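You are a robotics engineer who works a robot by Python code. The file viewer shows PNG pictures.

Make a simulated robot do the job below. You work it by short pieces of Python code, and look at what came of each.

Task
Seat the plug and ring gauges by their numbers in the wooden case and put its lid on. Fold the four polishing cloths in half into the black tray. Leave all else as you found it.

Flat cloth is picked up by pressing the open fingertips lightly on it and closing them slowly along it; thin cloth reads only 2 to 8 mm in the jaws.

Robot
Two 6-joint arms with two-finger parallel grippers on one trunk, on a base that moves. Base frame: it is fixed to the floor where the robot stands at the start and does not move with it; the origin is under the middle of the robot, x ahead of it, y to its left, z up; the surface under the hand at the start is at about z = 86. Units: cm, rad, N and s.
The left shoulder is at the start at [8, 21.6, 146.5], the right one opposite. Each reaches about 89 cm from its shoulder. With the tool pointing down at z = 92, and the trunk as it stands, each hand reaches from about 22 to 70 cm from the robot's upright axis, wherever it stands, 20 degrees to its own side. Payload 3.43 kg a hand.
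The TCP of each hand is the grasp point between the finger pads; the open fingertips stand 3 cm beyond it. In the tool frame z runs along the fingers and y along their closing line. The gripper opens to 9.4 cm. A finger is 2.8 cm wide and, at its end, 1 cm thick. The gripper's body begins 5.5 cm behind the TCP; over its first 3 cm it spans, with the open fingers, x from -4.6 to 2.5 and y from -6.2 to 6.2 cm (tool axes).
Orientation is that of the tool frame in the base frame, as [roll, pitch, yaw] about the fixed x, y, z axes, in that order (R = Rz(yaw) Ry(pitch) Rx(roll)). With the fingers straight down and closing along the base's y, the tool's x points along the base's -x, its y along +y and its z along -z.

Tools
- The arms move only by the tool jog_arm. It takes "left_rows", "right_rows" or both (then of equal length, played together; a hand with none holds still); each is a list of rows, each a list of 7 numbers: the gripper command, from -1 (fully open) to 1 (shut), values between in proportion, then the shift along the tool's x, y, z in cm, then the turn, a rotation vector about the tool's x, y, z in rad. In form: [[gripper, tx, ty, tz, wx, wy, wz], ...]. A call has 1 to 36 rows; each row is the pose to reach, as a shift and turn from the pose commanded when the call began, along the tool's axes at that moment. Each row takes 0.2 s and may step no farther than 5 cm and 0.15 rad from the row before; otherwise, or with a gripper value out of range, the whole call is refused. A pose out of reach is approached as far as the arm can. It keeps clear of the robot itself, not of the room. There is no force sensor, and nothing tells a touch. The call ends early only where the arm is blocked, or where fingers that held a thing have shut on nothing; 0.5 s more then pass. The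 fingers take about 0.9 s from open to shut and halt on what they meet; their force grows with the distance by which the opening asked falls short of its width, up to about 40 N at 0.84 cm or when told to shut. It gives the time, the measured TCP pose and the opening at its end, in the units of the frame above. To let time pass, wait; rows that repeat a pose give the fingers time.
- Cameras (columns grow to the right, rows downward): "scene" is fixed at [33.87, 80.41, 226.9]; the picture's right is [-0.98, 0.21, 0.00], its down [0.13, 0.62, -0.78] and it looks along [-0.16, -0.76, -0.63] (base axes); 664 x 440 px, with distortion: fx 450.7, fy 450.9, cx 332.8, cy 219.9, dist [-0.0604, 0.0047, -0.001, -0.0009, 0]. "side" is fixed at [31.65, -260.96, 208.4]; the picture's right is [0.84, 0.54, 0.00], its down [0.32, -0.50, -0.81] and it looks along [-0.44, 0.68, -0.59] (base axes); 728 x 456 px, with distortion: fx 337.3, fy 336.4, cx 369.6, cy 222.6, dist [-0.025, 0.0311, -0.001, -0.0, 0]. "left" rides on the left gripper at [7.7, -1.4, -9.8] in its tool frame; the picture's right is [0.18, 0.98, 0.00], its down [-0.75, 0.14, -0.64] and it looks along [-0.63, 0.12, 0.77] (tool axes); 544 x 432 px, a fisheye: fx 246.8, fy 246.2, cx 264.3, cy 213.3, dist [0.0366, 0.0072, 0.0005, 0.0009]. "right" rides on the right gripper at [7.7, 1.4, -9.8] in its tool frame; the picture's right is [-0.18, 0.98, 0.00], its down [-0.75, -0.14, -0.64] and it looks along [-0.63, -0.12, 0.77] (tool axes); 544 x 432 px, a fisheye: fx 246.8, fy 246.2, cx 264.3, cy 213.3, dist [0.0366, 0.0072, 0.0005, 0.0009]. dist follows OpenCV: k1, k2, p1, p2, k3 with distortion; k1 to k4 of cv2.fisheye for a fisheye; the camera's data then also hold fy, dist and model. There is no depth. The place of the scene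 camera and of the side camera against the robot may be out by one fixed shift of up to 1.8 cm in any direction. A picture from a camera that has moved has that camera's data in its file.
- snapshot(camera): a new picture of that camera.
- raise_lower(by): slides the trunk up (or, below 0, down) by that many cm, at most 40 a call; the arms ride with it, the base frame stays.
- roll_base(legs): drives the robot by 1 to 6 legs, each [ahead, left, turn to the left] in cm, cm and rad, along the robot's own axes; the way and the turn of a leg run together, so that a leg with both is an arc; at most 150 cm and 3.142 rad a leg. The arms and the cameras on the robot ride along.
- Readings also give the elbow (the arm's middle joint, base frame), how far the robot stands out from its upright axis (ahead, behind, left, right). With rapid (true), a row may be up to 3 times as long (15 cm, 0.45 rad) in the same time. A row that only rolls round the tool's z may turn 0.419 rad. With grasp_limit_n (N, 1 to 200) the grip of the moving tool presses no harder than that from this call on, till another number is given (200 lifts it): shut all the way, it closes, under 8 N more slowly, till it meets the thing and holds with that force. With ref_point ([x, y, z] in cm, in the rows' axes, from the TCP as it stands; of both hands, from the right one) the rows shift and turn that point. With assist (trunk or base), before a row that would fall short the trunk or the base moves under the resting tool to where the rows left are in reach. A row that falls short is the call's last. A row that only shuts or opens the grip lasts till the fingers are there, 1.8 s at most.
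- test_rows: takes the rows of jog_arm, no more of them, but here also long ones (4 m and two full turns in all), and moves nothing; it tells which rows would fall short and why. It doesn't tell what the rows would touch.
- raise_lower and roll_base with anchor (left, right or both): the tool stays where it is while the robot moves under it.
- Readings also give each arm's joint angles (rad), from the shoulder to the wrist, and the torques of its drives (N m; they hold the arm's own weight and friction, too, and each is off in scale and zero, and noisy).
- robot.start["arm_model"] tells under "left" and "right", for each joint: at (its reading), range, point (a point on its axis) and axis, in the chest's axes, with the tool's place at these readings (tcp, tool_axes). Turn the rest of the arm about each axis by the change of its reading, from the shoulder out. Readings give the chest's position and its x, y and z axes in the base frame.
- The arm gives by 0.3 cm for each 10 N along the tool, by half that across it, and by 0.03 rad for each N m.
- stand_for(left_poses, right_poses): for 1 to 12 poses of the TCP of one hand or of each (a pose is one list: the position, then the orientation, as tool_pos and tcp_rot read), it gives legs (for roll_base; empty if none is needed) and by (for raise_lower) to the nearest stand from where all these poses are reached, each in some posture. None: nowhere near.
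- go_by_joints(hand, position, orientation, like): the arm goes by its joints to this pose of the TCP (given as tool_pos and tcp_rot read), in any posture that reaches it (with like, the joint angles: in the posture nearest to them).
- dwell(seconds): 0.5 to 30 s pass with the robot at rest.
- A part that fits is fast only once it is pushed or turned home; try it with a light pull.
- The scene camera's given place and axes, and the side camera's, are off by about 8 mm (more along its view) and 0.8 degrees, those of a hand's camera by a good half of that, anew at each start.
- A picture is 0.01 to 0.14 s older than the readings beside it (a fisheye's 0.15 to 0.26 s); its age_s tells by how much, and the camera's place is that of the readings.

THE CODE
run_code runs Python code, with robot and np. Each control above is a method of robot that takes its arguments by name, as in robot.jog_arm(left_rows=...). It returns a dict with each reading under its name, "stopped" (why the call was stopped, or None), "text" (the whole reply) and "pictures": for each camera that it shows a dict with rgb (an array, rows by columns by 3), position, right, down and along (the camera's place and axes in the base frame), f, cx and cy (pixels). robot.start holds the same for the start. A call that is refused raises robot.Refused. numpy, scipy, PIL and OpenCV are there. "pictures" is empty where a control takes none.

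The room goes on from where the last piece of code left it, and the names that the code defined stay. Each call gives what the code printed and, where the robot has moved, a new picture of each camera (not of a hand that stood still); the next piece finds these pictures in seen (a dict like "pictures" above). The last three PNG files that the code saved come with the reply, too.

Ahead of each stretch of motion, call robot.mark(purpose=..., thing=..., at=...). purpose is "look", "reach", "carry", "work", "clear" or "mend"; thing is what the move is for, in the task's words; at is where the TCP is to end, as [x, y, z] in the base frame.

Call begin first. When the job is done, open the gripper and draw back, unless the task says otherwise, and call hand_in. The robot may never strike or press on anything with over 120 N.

Request:
begin()

```text
The code runs in /workdir/runs/start0.
time_s: 0.0
left_tool_pos: [53.17, -0.6, 103.72]
left_tcp_rot: [-3.142, 0.0, 3.142]
left_width: 9.4
left_joint angles: [-0.456, 0.463, 0.0, 1.494, 0.0, -1.957, 0.457]
left_joint torques: [-2.56, 20.18, -0.58, 6.22, -0.13, -0.27, -0.33]
left_elbow: [25.5, 13.0, 115.7]
right_tool_pos: [33.67, -48.99, 100.06]
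right_tcp_rot: [-3.142, 0.0, 3.142]
right_width: 9.4
right_joint angles: [0.819, 0.096, 0.0, 1.904, 0.0, -1.998, -0.819]
right_joint torques: [-0.37, 9.44, -0.01, 6.52, -0.07, 0.05, -0.05]
right_elbow: [12.9, -26.8, 110.8]
trunk travel left (down, up): [-79.6, 4.4]
robot x, y, heading: [0.17, 0.25, 0.001]
stands out: [58.0, 33.0, 31.0, 55.0]
chest position: [0.03, -0.01, 146.49]
chest axes: [[1.0, 0.0, -0.0002], [0.0, 1.0, 0.0001], [0.0002, -0.0001, 1.0]]
at 0 s; pictures: scene, right, left, side
```

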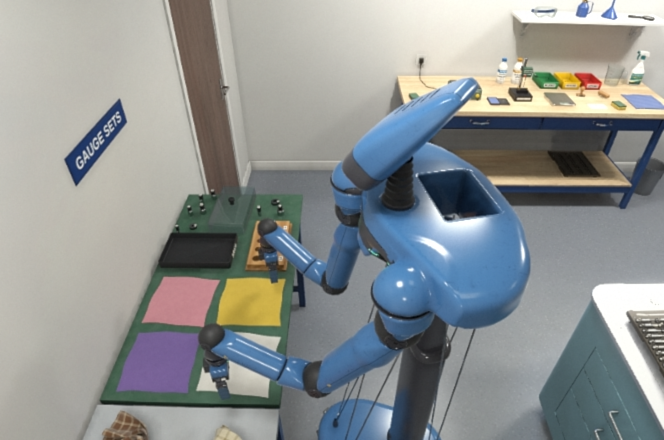

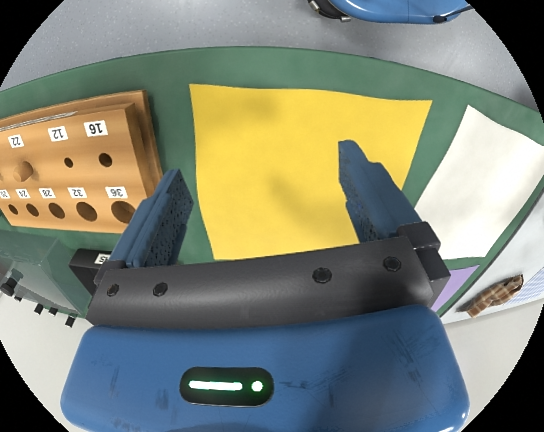

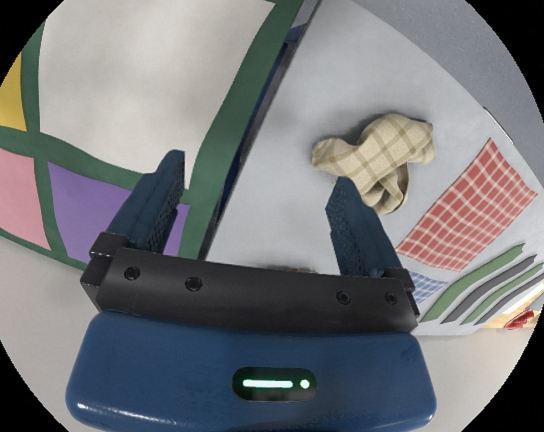

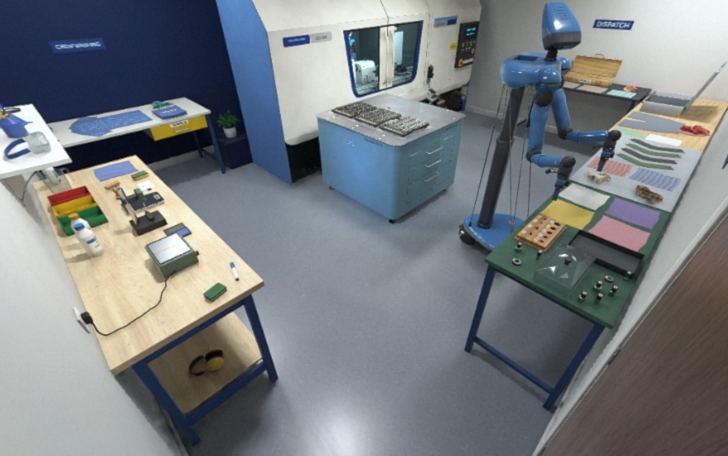

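```python
from PIL import Image
import cv2, json
print(robot.start.keys())
P=robot.start['pictures']
for k,v in P.items():
    print(k,{a:(b if a!='rgb' else b.shape) for a,b in v.items()})
print(robot.start['arm_model'])
def crop(img,box,s,name):
    im=Image.fromarray(img).crop(box); im=im.resize((int(im.width*s),int(im.height*s)),Image.BICUBIC); im.save(name)
crop(P['scene']['rgb'],(90,170,330,420),4.5,'a.png')
crop(P['side']['rgb'],(470,160,700,340),5,'b.png')
crop(P['right']['rgb'],(0,60,240,340),4,'c.png')
```

```text
dict_keys(['stopped', 'text', 'time_s', 'left_tool_pos', 'left_tcp_rot', 'left_width', 'left_joint angles', 'left_joint torques', 'left_elbow', 'right_tool_pos', 'right_tcp_rot', 'right_width', 'right_joint angles', 'right_joint torques', 'right_elbow', 'trunk travel left (down, up)', 'robot x, y, heading', 'stands out', 'chest position', 'chest axes', 'pictures', 'arm_model'])
scene {'position': array([ 33.87,  80.41, 226.9 ]), 'right': array([-0.9781,  0.208 ,  0.    ]), 'down': array([ 0.1309,  0.6155, -0.7772]), 'along': array([-0.1616, -0.7602, -0.6292]), 'f': 450.7, 'cx': 332.8, 'cy': 219.9, 'fy': 450.9, 'dist': array([-0.0604,  0.0047, -0.001 , -0.0009,  0.    ]), 'model': 'radial', 'age_s': 0.095, 'rgb': (440, 664, 3)}
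right {'position': array([ 25.98, -47.64, 109.82]), 'right': array([ 1.837e-01,  9.830e-01, -7.000e-04]), 'down': array([ 0.7545, -0.1405,  0.6411]), 'along': array([ 0.63  , -0.1183, -0.7675]), 'f': 246.8, 'cx': 264.3, 'cy': 213.3, 'fy': 246.2, 'dist': array([0.0366, 0.0072, 0.0005, 0.0009]), 'model': 'fisheye', 'age_s': 0.237, 'rgb': (432, 544, 3)}
left {'position': array([ 45.6 ,  -2.04, 113.54]), 'right': array([-1.844e-01,  9.829e-01, -2.000e-04]), 'down': array([0.7544, 0.1417, 0.641 ]), 'along': array([ 0.6301,  0.118 , -0.7675]), 'f': 246.8, 'cx': 264.3, 'cy': 213.3, 'fy': 246.2, 'dist': array([0.0366, 0.0072, 0.0005, 0.0009]), 'model': 'fisheye', 'age_s': 0.198, 'rgb': (432, 544, 3)}
side {'position': array([  31.65, -260.96,  208.4 ]), 'right': array([0.8419, 0.5396, 0.    ]), 'down': array([ 0.3181, -0.4963, -0.8078]), 'along': array([-0.4359,  0.6801, -0.5894]), 'f': 337.3, 'cx': 369.6, 'cy': 222.6, 'fy': 336.4, 'dist': array([-0.025 ,  0.0311, -0.001 , -0.    ,  0.    ]), 'model': 'radial', 'age_s': 0.101, 'rgb': (456, 728, 3)}
{'left': {'at': [-0.45623, 0.46269, 0.0, 1.49383, -0.00017, -1.95686, 0.4564], 'range': [[-1.8675, 1.8675], [-1.15192, 2.16421], [0.0, 0.0], [0.03491, 2.56563], [-2.86234, 2.86234], [-2.00713, 2.00713], [-3.00197, 3.00197]], 'point': [[7.97, 21.58, 10.21], [7.97, 21.58, 0.02], [12.33, 19.44, -9.71], [25.47, 12.99, -30.76], [35.17, 8.23, -30.36], [53.13, -0.59, -22.23], [53.13, -0.59, -29.23]], 'axis': [[-0.0002, 0.0001, 1.0], [-0.4406, -0.8977, 0.0], [0.0, 0.0, 0.0], [-0.4406, -0.8977, 0.0], [-0.8317, 0.4082, -0.3764], [-0.4405, -0.8977, -0.0001], [0.0001, -0.0002, 1.0]], 'slides': [False, False, False, False, False, False, False], 'tcp': [53.13, -0.58, -42.73], 'tool_axes': [[-1.0, -0.0003, 0.0001], [-0.0003, 1.0, 0.0002], [-0.0001,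 0.0002, -1.0]]}, 'right': {'at': [0.81856, 0.09512, 0.0, 1.90346, 0.0, -1.99927, -0.81891], 'range': [[-1.8675, 1.8675], [-1.15192, 2.16421], [0.0, 0.0], [0.03491, 2.56563], [-2.86234, 2.86234], [-2.00713, 2.00713], [-3.00197, 3.00197]], 'point': [[7.97, -21.55, 10.21], [7.97, -21.55, 0.02], [8.68, -22.3, -10.8], [12.85, -26.76, -35.7], [20.21, -34.63, -34.85], [33.64, -48.98, -25.89], [33.64, -48.97, -32.89]], 'axis': [[0.0002, -0.0001, -1.0], [-0.7302, -0.6832, -0.0001], [0.0, 0.0, 0.0], [-0.7302, -0.6832, -0.0001], [0.6216, -0.6643, 0.4151], [-0.7302, -0.6832, -0.0001], [-0.0001, 0.0003, -1.0]], 'slides': [False, False, False, False, False, False, False], 'tcp': [33.63, -48.97, -46.39], 'tool_axes': [[-1.0, -0.0003, 0.0001], [-0.0003, 1.0, 0.0003], [-0.0001, 0.0003, -1.0]]}}
at 0 s; pictures: a.png, b.png, c.png
```

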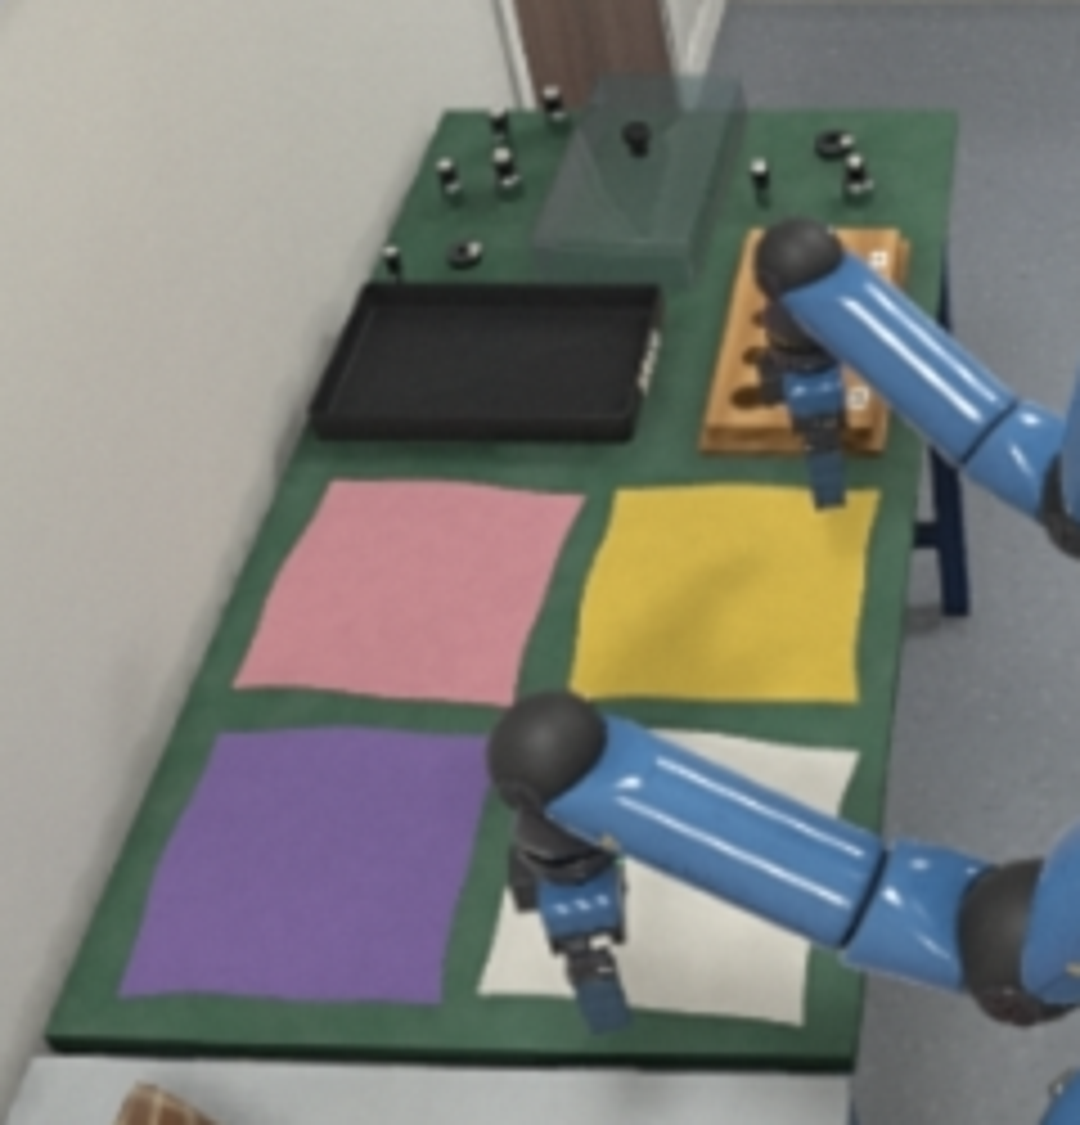

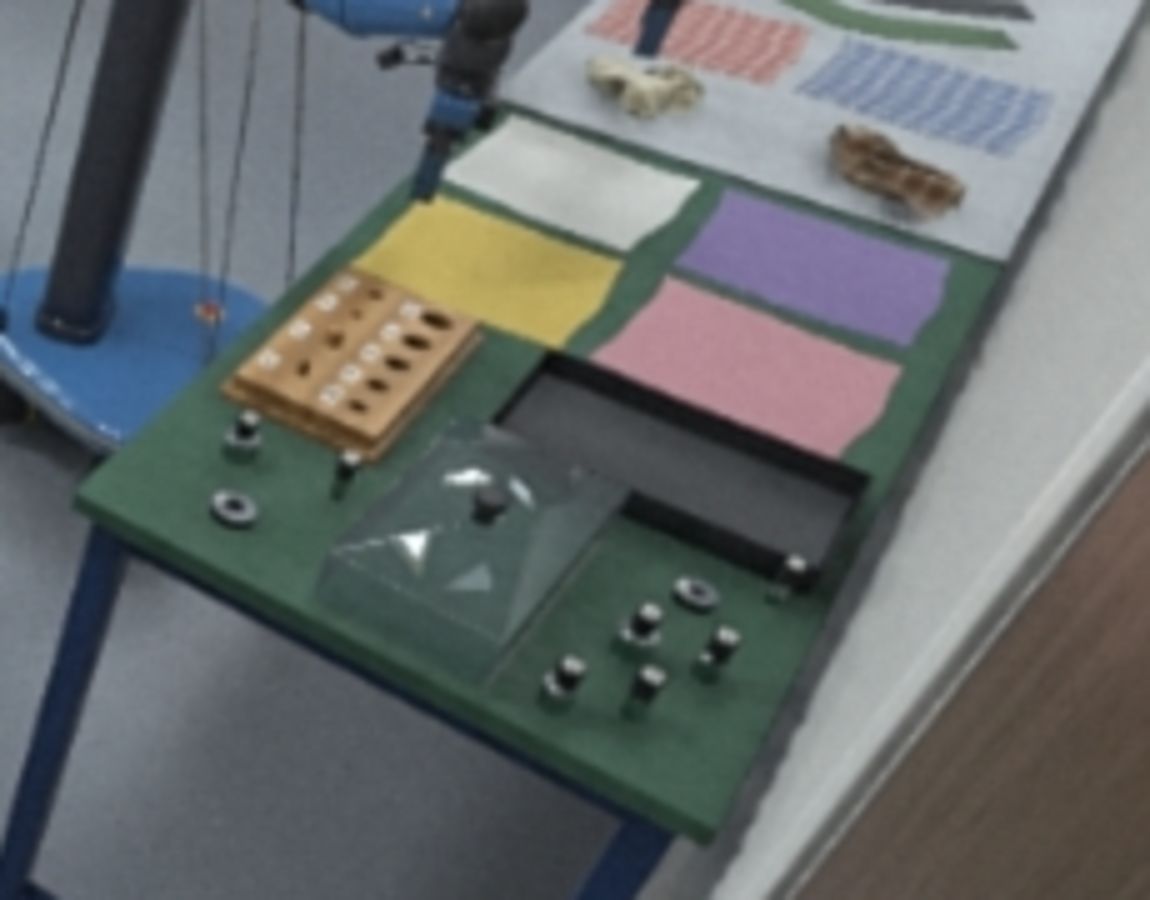

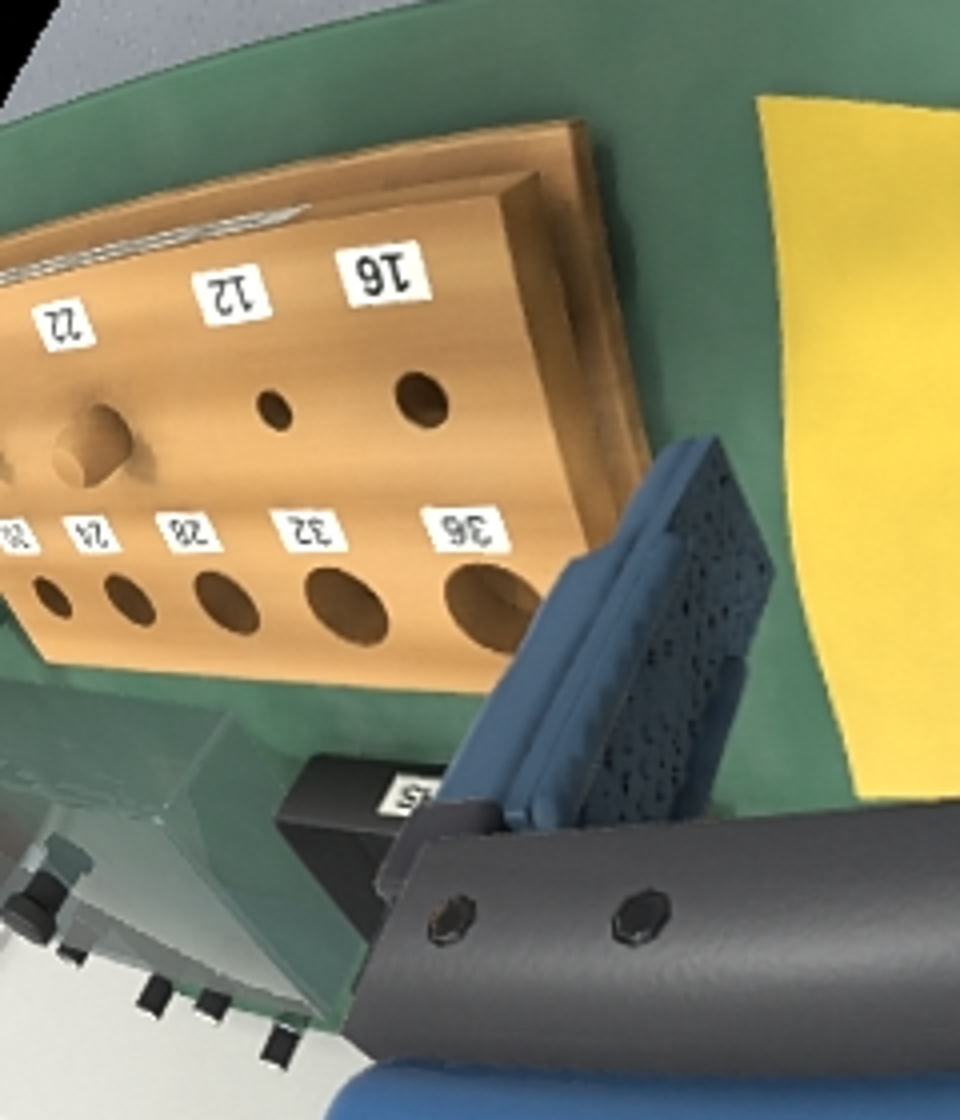

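```python
from scipy.spatial.transform import Rotation as Rot
from PIL import ImageDraw
def Kof(c): return np.array([[c['f'],0,c['cx']],[0,c['fy'],c['cy']],[0,0,1.]])
def Rof(c):
    M=np.array([c['right'],c['down'],c['along']],float)
    U,_,Vt=np.linalg.svd(M); return U@Vt
def proj(c,X):
    X=np.atleast_2d(np.array(X,float)); Q=(X-c['position'])@Rof(c).T
    d=c['dist']
    if c['model']=='fisheye':
        r=np.hypot(Q[:,0],Q[:,1]); th=np.arctan2(r,Q[:,2])
        td=th*(1+d[0]*th**2+d[1]*th**4+d[2]*th**6+d[3]*th**8)
        x=Q[:,0]/np.maximum(r,1e-9)*td; y=Q[:,1]/np.maximum(r,1e-9)*td
    else:
        a=Q[:,0]/Q[:,2]; b=Q[:,1]/Q[:,2]; r2=a*a+b*b
        k=1+d[0]*r2+d[1]*r2**2+d[4]*r2**3
        x=a*k+2*d[2]*a*b+d[3]*(r2+2*a*a); y=b*k+d[2]*(r2+2*b*b)+2*d[3]*a*b
    return np.stack([c['f']*x+c['cx'],c['fy']*y+c['cy']],1)
def ray(c,uv):
    u,v=uv; x=(u-c['cx'])/c['f']; y=(v-c['cy'])/c['fy']; d=c['dist']
    if c['model']=='fisheye':
        td=np.hypot(x,y); th=td
        for _ in range(30): th=td/(1+d[0]*th**2+d[1]*th**4+d[2]*th**6+d[3]*th**8)
        q=np.array([x/max(td,1e-9)*np.sin(th),y/max(td,1e-9)*np.sin(th),np.cos(th)])
    else:
        p=cv2.undistortPoints(np.array([[[u,v]]],float),Kof(c),np.array(d,float))[0,0]
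        q=np.array([p[0],p[1],1.]); q/=np.linalg.norm(q)
    return Rof(c).T@q
def onz(c,uv,z):
    r=ray(c,uv); return c['position']+r*(z-c['position'][2])/r[2]
def tri(obs):
    A=np.zeros((3,3)); b=np.zeros(3)
    for c,uv in obs:
        r=ray(c,uv); M=np.eye(3)-np.outer(r,r); A+=M; b+=M@c['position']
    X=np.linalg.solve(A,b)
    return X,[round(float(np.linalg.norm(np.cross(X-c['position'],ray(c,uv)))),2) for c,uv in obs]
def ortho(c,x0,x1,y0,y1,z,s,name=None,grid=5):
    # picture: up = +x, left = +y
    W=int((y1-y0)*s); H=int((x1-x0)*s)
    ys=y1-(np.arange(W)+.5)/s; xs=x1-(np.arange(H)+.5)/s
    Y,X=np.meshgrid(ys,xs)
    uv=proj(c,np.stack([X.ravel(),Y.ravel(),np.full(X.size,z)],1)).astype(np.float32)
    im=cv2.remap(c['rgb'],uv[:,0].reshape(H,W),uv[:,1].reshape(H,W),cv2.INTER_CUBIC)
    if name:
        I=Image.fromarray(im); D=ImageDraw.Draw(I,'RGBA')
        if grid:
            for x in np.arange(np.ceil(x0/grid)*grid,x1,grid):
                D.line([(0,(x1-x)*s),(W,(x1-x)*s)],fill=(255,255,255,60)); D.text((2,(x1-x)*s),'%g'%x,fill=(255,60,60,255))
            for y in np.arange(np.ceil(y0/grid)*grid,y1,grid):
                D.line([((y1-y)*s,0),((y1-y)*s,H)],fill=(255,255,255,60)); D.text(((y1-y)*s+2,2),'%g'%y,fill=(255,60,60,255))
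        I.save(name)
    return im
S0=P['scene'];D0=P['side'];R0=P['right'];L0=P['left']
sc=lambda u,v:(90+u/4.5-.39,170+v/4.5-.39)
sd=lambda u,v:(470+u/5-.4,160+v/5-.4)
for n,a,b in [('table far-right',sc(445,113),sd(715,832)),('table near-right',sc(958,113),sd(78,490)),('table far-left',sc(47,1040),sd(1003,265)),('pink far right',sc(330,481),sd(845,455)),('pink far left',sc(235,686),sd(900,367)),('purple far left',sc(121,995),sd(948,264)),('yellow near left',sc(858,702),sd(437,197)),('knob',sc(637,133),sd(487,500)),('ring1',sc(834,143),sd(233,507)),('ring2',sc(464,253),sd(696,592))]:
    X,e=tri([(S0,a),(D0,b)]); print(n,X.round(1),e)
ortho(S0,15,100,-135,5,86,8,'a.png')
ortho(D0,15,100,-135,5,86,8,'b.png')
ortho(R0,15,100,-135,5,86,8,'c.png')
```

```text
table far-right [  70.1 -127.5   85.9] [1.1, 1.1]
table near-right [  10.1 -113.4   86.3] [0.99, 0.99]
table far-left [ 95.6 -10.6  87.3] [1.23, 1.23]
pink far right [ 78.6 -65.5  87.9] [1.39, 1.39]
pink far left [ 84.7 -42.3  87.3] [0.95, 0.95]
purple far left [ 90.3 -13.4  87.2] [0.94, 0.94]
yellow near left [ 32.7 -29.6  87.1] [1.63, 1.63]
knob [  46.5 -104.6   95.6] [0.83, 0.83]
ring1 [  25.1 -108.9   87.6] [0.88, 0.88]
ring2 [ 66.7 -97.6  87.8] [1.08, 1.08]
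at 0 s; pictures: a.png, b.png, c.png
```

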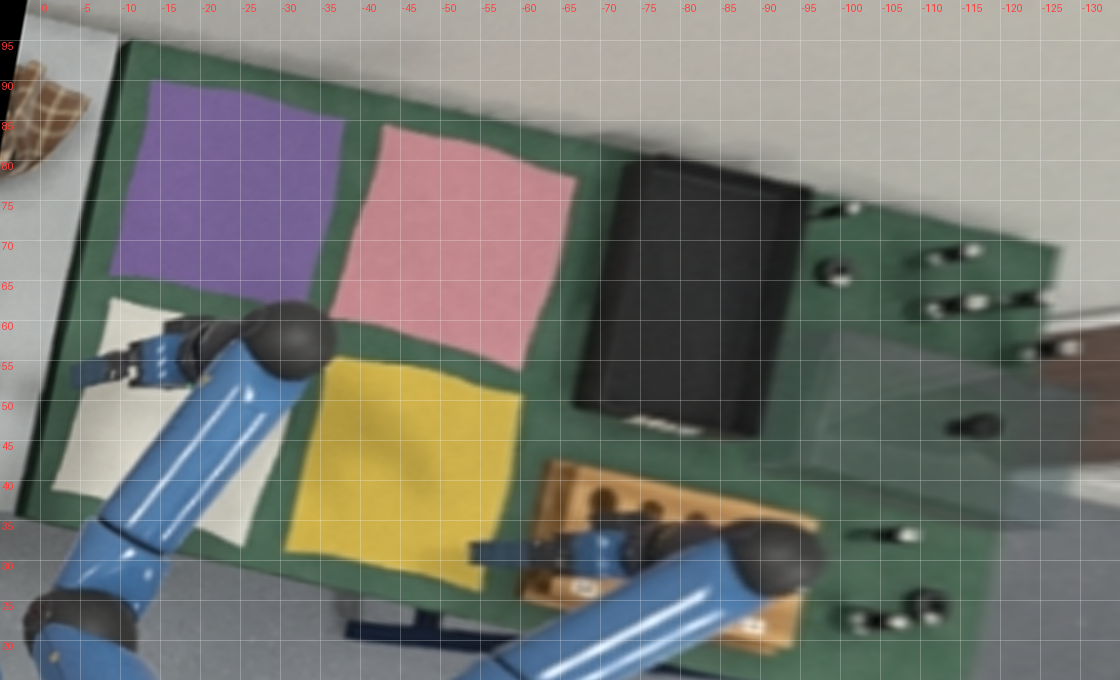

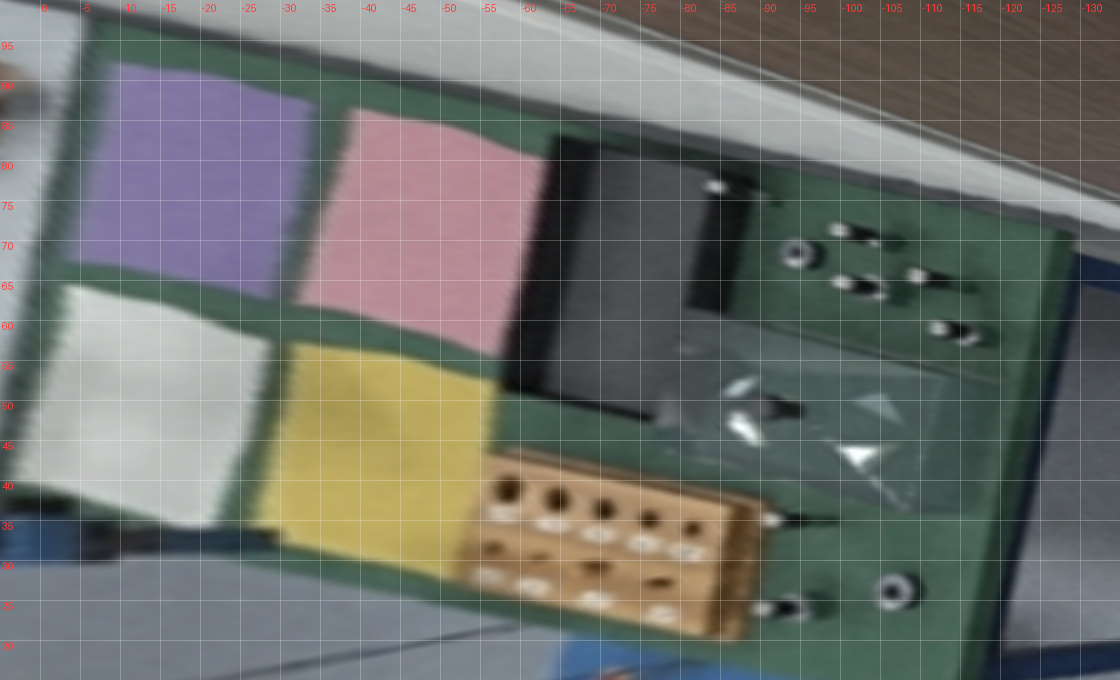

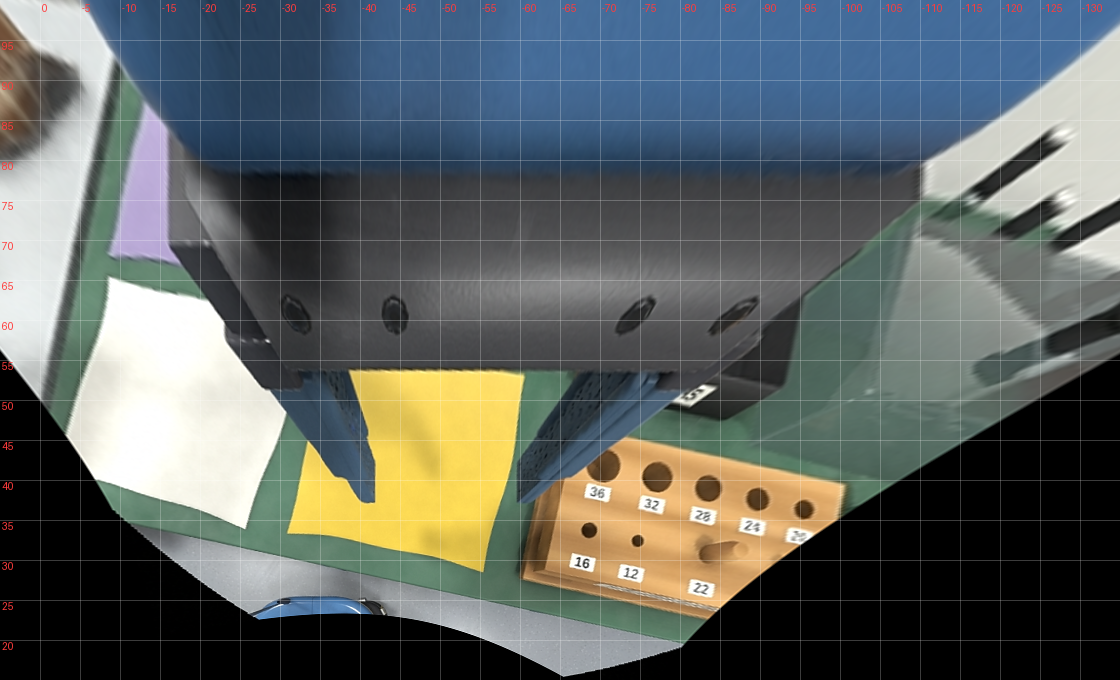

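```python
crop(P['side']['rgb'],(440,60,680,420),3.4,'a.png')
crop(P['scene']['rgb'],(240,220,500,440),4.5,'b.png')
crop(P['right']['rgb'],(200,0,544,130),3.5,'c.png')
```

```text
at 0 s; pictures: a.png, b.png, c.png
```

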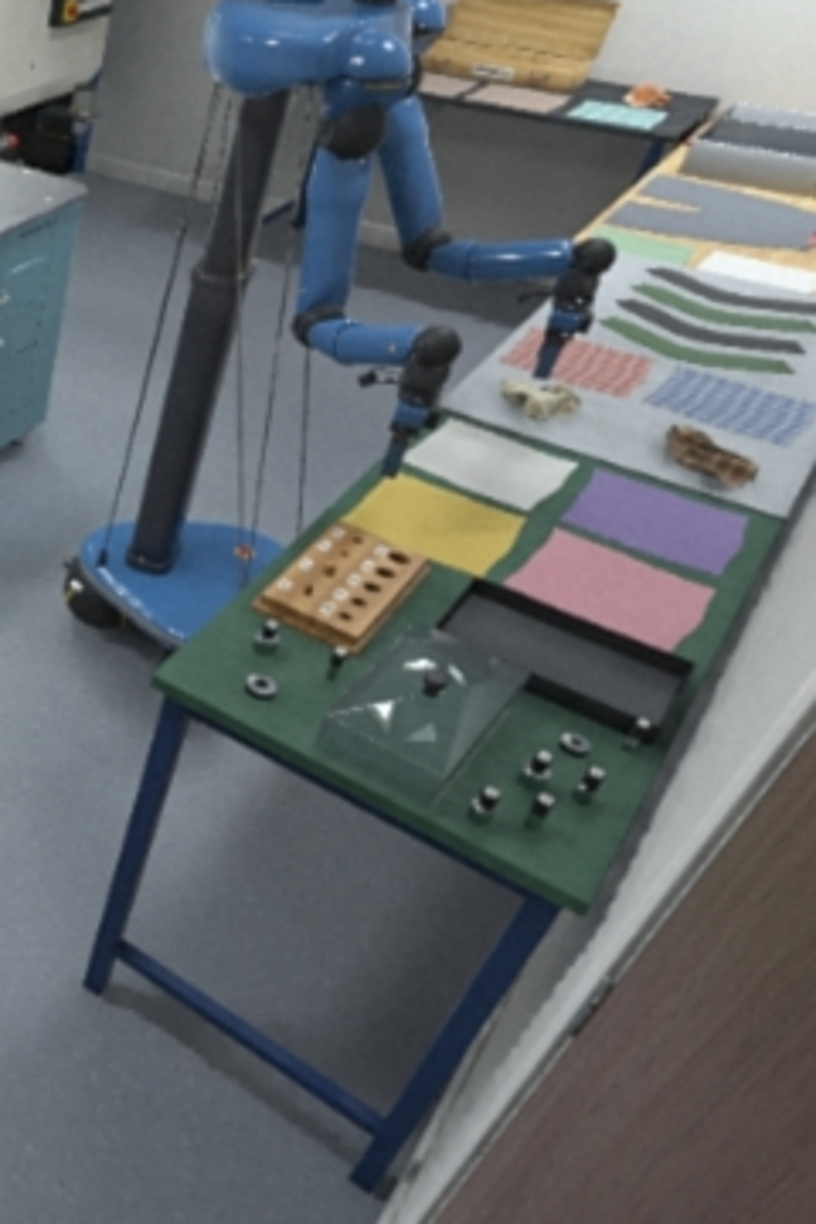

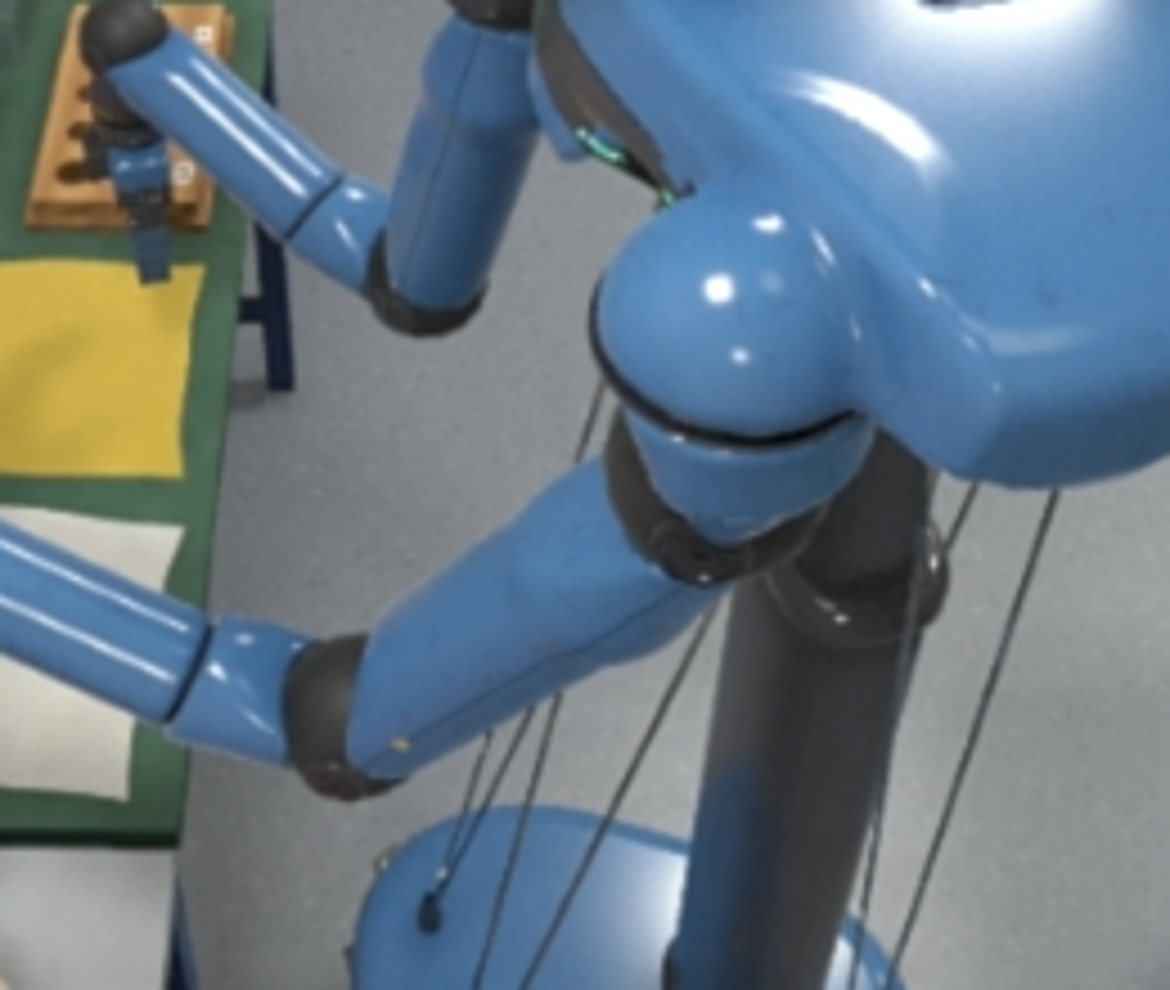

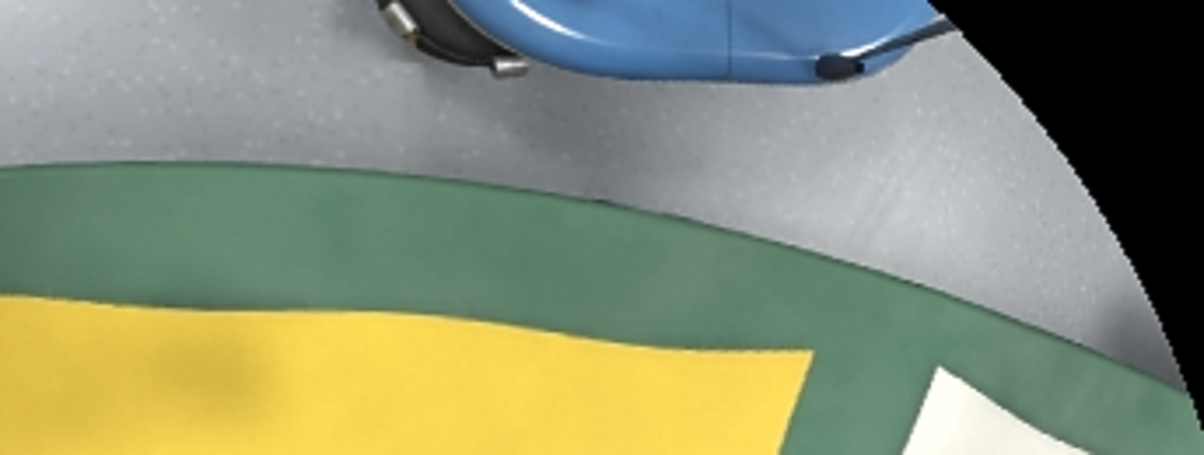

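```python
s2=lambda u,v:(440+u/3.4-.35,60+v/3.4-.35)
c2=lambda u,v:(240+u/4.5-.39,220+v/4.5-.39)
print('anchor',tri([(S0,c2(430,915)),(D0,s2(245,592)),(R0,(200+835/3.5,66/3.5))]))
def ony(c,uv,y):
    r=ray(c,uv); return c['position']+r*(y-c['position'][1])/r[1]
print('cable top y=0',ony(D0,s2(311,95),0), ony(D0,s2(311,95),-5))
print('leg foot',tri([(S0,c2(281,388)),(D0,s2(93,990))]))
print('brace',tri([(S0,c2(262,310)),(D0,s2(122,950))]))
print('base front',onz(S0,c2(355,930),18),onz(R0,(200+650/3.5,78/3.5),18),onz(R0,(200+510/3.5,68/3.5),10))
AM=robot.start['arm_model']
def fk(hand,q,chest=None):
    m=AM[hand]; pts=[np.array(p,float) for p in m['point']]+[np.array(m['tcp'],float)]
    ax=[np.array(a,float) for a in m['axis']]; Rt=np.array(m['tool_axes'],float).T
    for i in range(7):
        if np.linalg.norm(ax[i])<.5: continue
        Ri=Rot.from_rotvec(ax[i]/np.linalg.norm(ax[i])*(q[i]-m['at'][i])).as_matrix()
        for j in range(i+1,8): pts[j]=pts[i]+Ri@(pts[j]-pts[i])
        for j in range(i+1,7): ax[j]=Ri@ax[j]
        Rt=Ri@Rt
    return pts,Rt
from scipy.optimize import least_squares
H=-0.213
Uv=np.array([np.cos(H),np.sin(H),0]);Vv=np.array([-np.sin(H),np.cos(H),0])
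def T(u,v,z): return u*Uv+v*Vv+np.array([0,0,z])
def uvz(p): p=np.array(p,float); return np.array([p@Uv,p@Vv,p[2]])
RD=np.diag([-1.,1,-1])
def Rtool(yaw,tilt=0,roll=0):
    # yaw: base-frame heading; tilt>0: fingers lean ahead; roll>0 lean to left
    return Rot.from_euler('z',yaw).as_matrix()@Rot.from_euler('y',-tilt).as_matrix()@Rot.from_euler('x',roll).as_matrix()@RD
def ik(hand,p,R,base,zc,q0=None):
    # base = (x,y,heading)
    Rb=Rot.from_euler('z',base[2]).as_matrix(); pc=Rb.T@(np.array(p)-np.array([base[0],base[1],zc])); Rc=Rb.T@R
    m=AM[hand]; idx=[0,1,3,4,5,6]; lo=np.array([m['range'][i][0] for i in idx]); hi=np.array([m['range'][i][1] for i in idx])
    if q0 is None:
        q0=np.array(m['at']); sh=np.array(m['point'][0]); a=np.arctan2(pc[1]-sh[1],pc[0]-sh[0]); q0[0]=a if hand=='left' else -a
        q0[6]=-(a-np.arctan2(-Rc[1,0],-Rc[0,0]))*(1 if hand=='left' else -1); q0[5]=-1.7
    def f(x):
        q=np.zeros(7); q[idx]=x; pts,Rt=fk(hand,q)
        return np.r_[pts[7]-pc,30*Rot.from_matrix(Rt@Rc.T).as_rotvec()]
    r=least_squares(f,np.clip(np.array(q0)[idx],lo+1e-3,hi-1e-3),bounds=(lo,hi))
    q=np.zeros(7); q[idx]=r.x; pts,_=fk(hand,q)
    return q,float(np.linalg.norm(r.fun)),uvz(Rb@pts[3]+np.array([base[0],base[1],zc]))
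for n,p in [('nearedge',onz(R0,(200+600/3.5,199/3.5),86)),('nearedge',onz(R0,(200+10/3.5,169/3.5),86)),('nearedge',onz(R0,(200+1190/3.5,395/3.5),86)),('ne',onz(R0,(0,60+125/4),86))]: print(n,uvz(p).round(1))
```

```text
anchor (array([16.27817168, -7.22298434, 40.97048181]), [3.51, 7.73, 9.77])
cable top y=0 [ -4.78891633   0.         147.89136061] [ -4.09074579  -5.         149.05070763]
leg foot (array([ 1.45171813e+01, -1.11079886e+02,  5.56702553e-02]), [0.98, 0.98])
brace (array([  16.96431863, -111.51442224,   16.54197547]), [1.56, 1.56])
base front [ 19.18793486 -21.09771146  18.        ] [23.85731455 -4.38725627 18.        ] [ 22.24544439 -16.6901242   10.        ]
nearedge [ 36.1 -31.1  86. ]
nearedge [ 36.2 -46.6  86. ]
nearedge [36.2 -3.2 86. ]
ne [ 36.1 -74.5  86. ]
at 0 s; pictures: none, as the robot has not moved
```

```python
for z in (18,22,26):
    print(z,onz(S0,c2(430,915),z).round(1),onz(D0,s2(245,592),z).round(1),onz(R0,(200+835/3.5,66/3.5),z).round(1),onz(D0,s2(105,560),z).round(1))
print(tri([(S0,c2(430,915)),(D0,s2(245,592))]))
print('leg',uvz([14.5,-111.1,0]))
pts={'f1':(93.3,-75.9,92),'f2':(91.2,-89.6,92),'f4':(87,-98.7,92),'f5':(80.8,-103.1,92),'r2':(86.1,-80.5,89.3),'f1up':(93,-76,102),'B':(43.8,-92.8,92),'r1':(47.6,-101.2,89.3),'h36':(53,-56,93),'h36up':(53,-56,101),'h20up':(53,-79,101),'h16up':(46,-56,101),'pegup':(46,-78,98),'lidup':(48,-67,108)}
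for (ub,vb,hh,zc,tilt) in [(20,-66,0,146,.3),(20,-66,0,140,.35),(18,-66,0,140,.4)]:
    b=T(ub,vb,0); base=(b[0],b[1],H+hh); print(ub,vb,zc,tilt)
    for n,p in pts.items():
        q,e,el=ik('right',T(*p),Rtool(H,tilt),base,zc); print('  ',n,round(e,1),q.round(2),el.round(0))
```

```text
18 [ 11.1 -21.1  18. ] [10.3 14.4 18. ] [21.5 18.1 18. ] [-26.6   8.2  18. ]
22 [ 11.5 -19.1  22. ] [10.7  8.6 22. ] [21.7 15.2 22. ] [-25.4   2.5  22. ]
26 [ 12.  -17.2  26. ] [11.2  2.8 26. ] [21.9 12.4 26. ] [-24.2  -3.1  26. ]
(array([ 12.70929324, -12.17735557,  36.34138954]), [0.39, 0.39])
leg [  37.65808432 -105.52406685    0.        ]
20 -66 146 0.3
   f1 1.0 [-0.19  0.95  0.    0.22 -0.07 -0.86  0.23] [ 59. -81. 128.]
   f2 0.0 [ 0.04  0.72  0.    0.65  0.01 -1.08 -0.04] [ 55. -89. 121.]
   f4 0.0 [ 0.21  0.57  0.    0.93  0.07 -1.21 -0.22] [ 50. -92. 118.]
   f5 0.0 [ 0.32  0.4   0.    1.21  0.1  -1.33 -0.33] [ 45. -93. 114.]
   r2 0.0 [-0.13  0.53  0.    0.91 -0.04 -1.14  0.15] [ 49. -85. 117.]
   f1up 0.0 [-0.19  0.78  0.    0.86 -0.06 -1.35  0.2 ] [ 56. -82. 123.]
   B 0.0 [ 0.49 -0.7   0.    2.25  0.15 -1.29 -0.52] [ 10. -78. 116.]
   r1 0.0 [ 0.79 -0.45  0.    2.05  0.21 -1.38 -0.81] [ 19. -79. 112.]
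   h36 0.0 [-1.03  0.03  0.    1.74 -0.26 -1.61  1.  ] [ 31. -83. 110.]
   h36up 0.0 [-1.03  0.08  0.    1.94 -0.27 -1.85  0.93] [ 31. -82. 110.]
   h20up 0.0 [-0.42 -0.37  0.    2.36 -0.12 -1.72  0.39] [ 19. -92. 111.]
   h16up 0.0 [-1.21 -0.    0.    2.03 -0.3  -1.91  1.09] [ 29. -84. 110.]
   pegup 0.0 [-0.67 -0.57  0.    2.38 -0.19 -1.58  0.65] [ 15. -98. 113.]
   lidup 1.6 [-0.97 -0.19  0.    2.43 -0.28 -2.01  0.82] [ 26. -90. 110.]
20 -66 140 0.35
   f1 0.0 [-0.2   0.77  0.    0.74 -0.07 -1.17  0.21] [ 55. -82. 117.]
   f2 0.0 [ 0.04  0.63  0.    1.01  0.01 -1.29 -0.04] [ 52. -88. 113.]
   f4 0.0 [ 0.21  0.52  0.    1.19  0.07 -1.37 -0.21] [ 49. -92. 110.]
   f5 0.0 [ 0.33  0.37  0.    1.43  0.11 -1.47 -0.32] [ 44. -93. 108.]
   r2 0.0 [-0.14  0.47  0.    1.2  -0.05 -1.32  0.14] [ 47. -85. 109.]
   f1up 0.0 [-0.2   0.76  0.    1.09 -0.07 -1.5   0.19] [ 55. -82. 116.]
   B 0.0 [ 0.54 -0.74  0.    2.44  0.18 -1.4  -0.54] [  9. -76. 111.]
   r1 0.0 [ 0.83 -0.48  0.    2.24  0.25 -1.52 -0.81] [ 19. -78. 106.]
   h36 0.0 [-1.05  0.05  0.    1.9  -0.31 -1.76  0.97] [ 31. -83. 104.]
   h36up 0.0 [-1.05  0.13  0.    2.07 -0.33 -2.    0.88] [ 32. -80. 105.]
   h20up 0.0 [-0.44 -0.32  0.    2.52 -0.16 -1.88  0.37] [ 21. -91. 104.]
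   h16up 1.3 [-1.23  0.03  0.    2.16 -0.37 -2.01  1.04] [ 30. -83. 104.]
   pegup 0.0 [-0.71 -0.55  0.    2.56 -0.23 -1.73  0.65] [ 16. -98. 107.]
   lidup 4.8 [-0.98 -0.2   0.    2.55 -0.34 -2.01  0.77] [ 26. -90. 104.]
18 -66 140 0.4
   f1 0.0 [-0.19  0.84  0.    0.6  -0.09 -1.05  0.22] [ 55. -82. 119.]
   f2 0.0 [ 0.04  0.67  0.    0.92  0.02 -1.19 -0.04] [ 51. -88. 114.]
   f4 0.0 [ 0.21  0.55  0.    1.12  0.08 -1.29 -0.21] [ 48. -92. 111.]
   f5 0.0 [ 0.32  0.4   0.    1.37  0.12 -1.39 -0.32] [ 43. -93. 108.]
   r2 0.0 [-0.13  0.5   0.    1.13 -0.06 -1.23  0.14] [ 47. -85. 110.]
   f1up 0.0 [-0.19  0.79  0.    1.01 -0.08 -1.41  0.19] [ 54. -82. 117.]
   B 0.0 [ 0.49 -0.71  0.    2.42  0.19 -1.36 -0.5 ] [  8. -78. 110.]
   r1 0.0 [ 0.79 -0.45  0.    2.21  0.28 -1.47 -0.77] [ 17. -79. 106.]
   h36 0.0 [-1.03  0.06  0.    1.87 -0.34 -1.71  0.94] [ 29. -83. 104.]
   h36up 0.0 [-1.03  0.14  0.    2.04 -0.37 -1.94  0.85] [ 31. -80. 105.]
   h20up 0.0 [-0.42 -0.3   0.    2.49 -0.17 -1.83  0.35] [ 20. -90. 104.]
   h16up 0.2 [-1.21  0.06  0.    2.14 -0.41 -2.01  0.99] [ 28. -82. 104.]
   pegup 0.0 [-0.67 -0.52  0.    2.53 -0.25 -1.68  0.6 ] [ 14. -97. 107.]
   lidup 3.7 [-0.95 -0.15  0.    2.52 -0.38 -2.01  0.72] [ 25. -89. 104.]
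at 0 s; pictures: none, as the robot has not moved
```

```python
LOG=[]
def keep(r,tag=''):
    global ST
    ST=r
    LOG.append((tag,r))
    if r.get('stopped'): print('STOPPED',r['stopped'])
    return r
def show(r=None):
    r=r or ST
    b=r['robot x, y, heading']
    print('t',r['time_s'],'base uv',uvz([b[0],b[1],0])[:2].round(2),'h',b[2],'zc',r['chest position'][2])
    for h in ('left','right'):
        print(' ',h,uvz(r[h+'_tool_pos']).round(2),np.round(r[h+'_tcp_rot'],3),'w',r[h+'_width'])
PICS={'start_'+k:v for k,v in P.items()}
robot.mark(purpose='reach',thing='plug and ring gauges',at=list(T(42.7,-79,100)))
r=keep(robot.roll_base(legs=[[5.8,-30.8,H]]),'leg1'); print(r['text']); show()
```

```text
time_s: 2.9
left_tool_pos: [54.22, -43.25, 103.68]
left_tcp_rot: [3.14, 0.0, 2.927]
left_width: 9.4
left_joint angles: [-0.456, 0.463, 0.0, 1.492, 0.0, -1.957, 0.457]
left_joint torques: [-1.9, 20.02, -0.89, 6.8, -0.13, -0.3, -0.31]
left_elbow: [30.1, -24.0, 115.7]
right_tool_pos: [24.8, -86.32, 99.99]
right_tcp_rot: [3.14, 0.0, 2.927]
right_width: 9.4
right_joint angles: [0.819, 0.096, 0.0, 1.902, 0.0, -1.998, -0.819]
right_joint torques: [-0.24, 9.82, -0.06, 6.69, -0.03, 0.01, -0.06]
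right_elbow: [9.2, -60.1, 110.8]
trunk travel left (down, up): [-79.6, 4.4]
robot x, y, heading: [2.16, -31.12, -0.216]
stands out: [58.0, 39.0, 35.0, 55.0]
chest position: [2.41, -31.32, 146.49]
chest axes: [[0.9768, -0.2141, -0.0002], [0.2141, 0.9768, 0.0011], [0.0, -0.0011, 1.0]]
t 2.9 base uv [  8.69 -29.96] h -0.216 zc 146.49
  left [ 62.14 -30.81 103.68] [3.14  0.    2.927] w 9.4
  right [ 42.49 -79.13  99.99] [3.14  0.    2.927] w 9.4
at 3 s; pictures: scene, right, left, side
```

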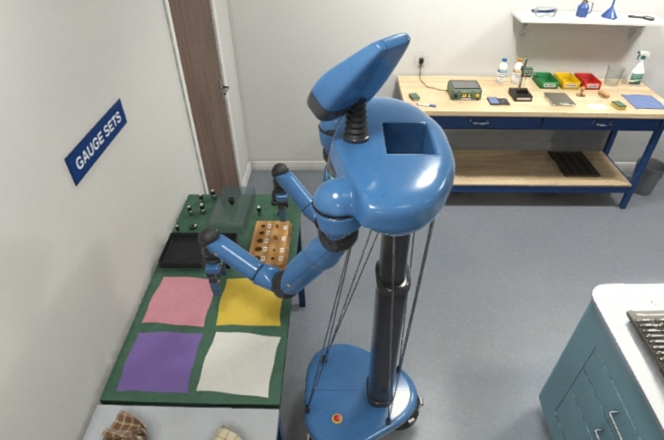

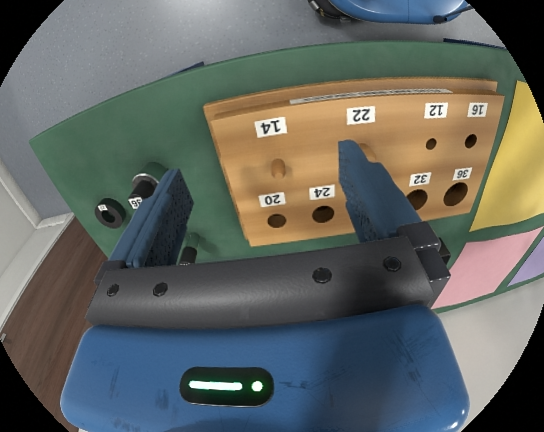

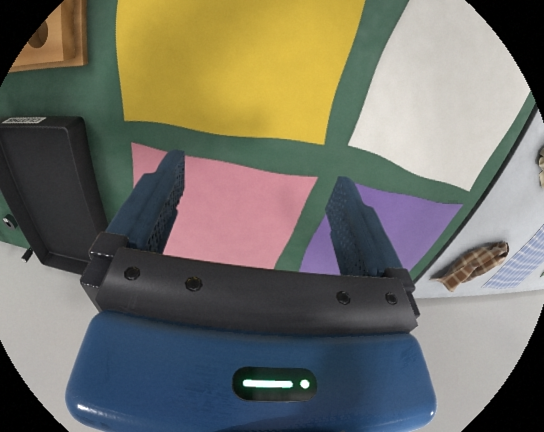

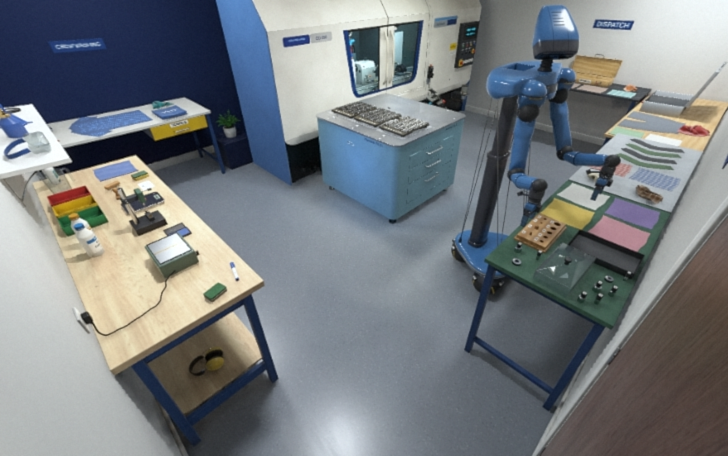

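```python
def store(tag,src=None):
    src=src or seen
    for k,v in src.items(): PICS[tag+'_'+k]=v
store('leg1')
R1=PICS['leg1_right'];L1=PICS['leg1_left']
crop(R1['rgb'],(190,60,520,260),4,'a.png')
crop(R1['rgb'],(70,140,230,290),7,'b.png')
crop(seen['scene']['rgb'],(230,280,450,440),5,'c.png')
```

```text
at 3 s; pictures: a.png, b.png, c.png
```

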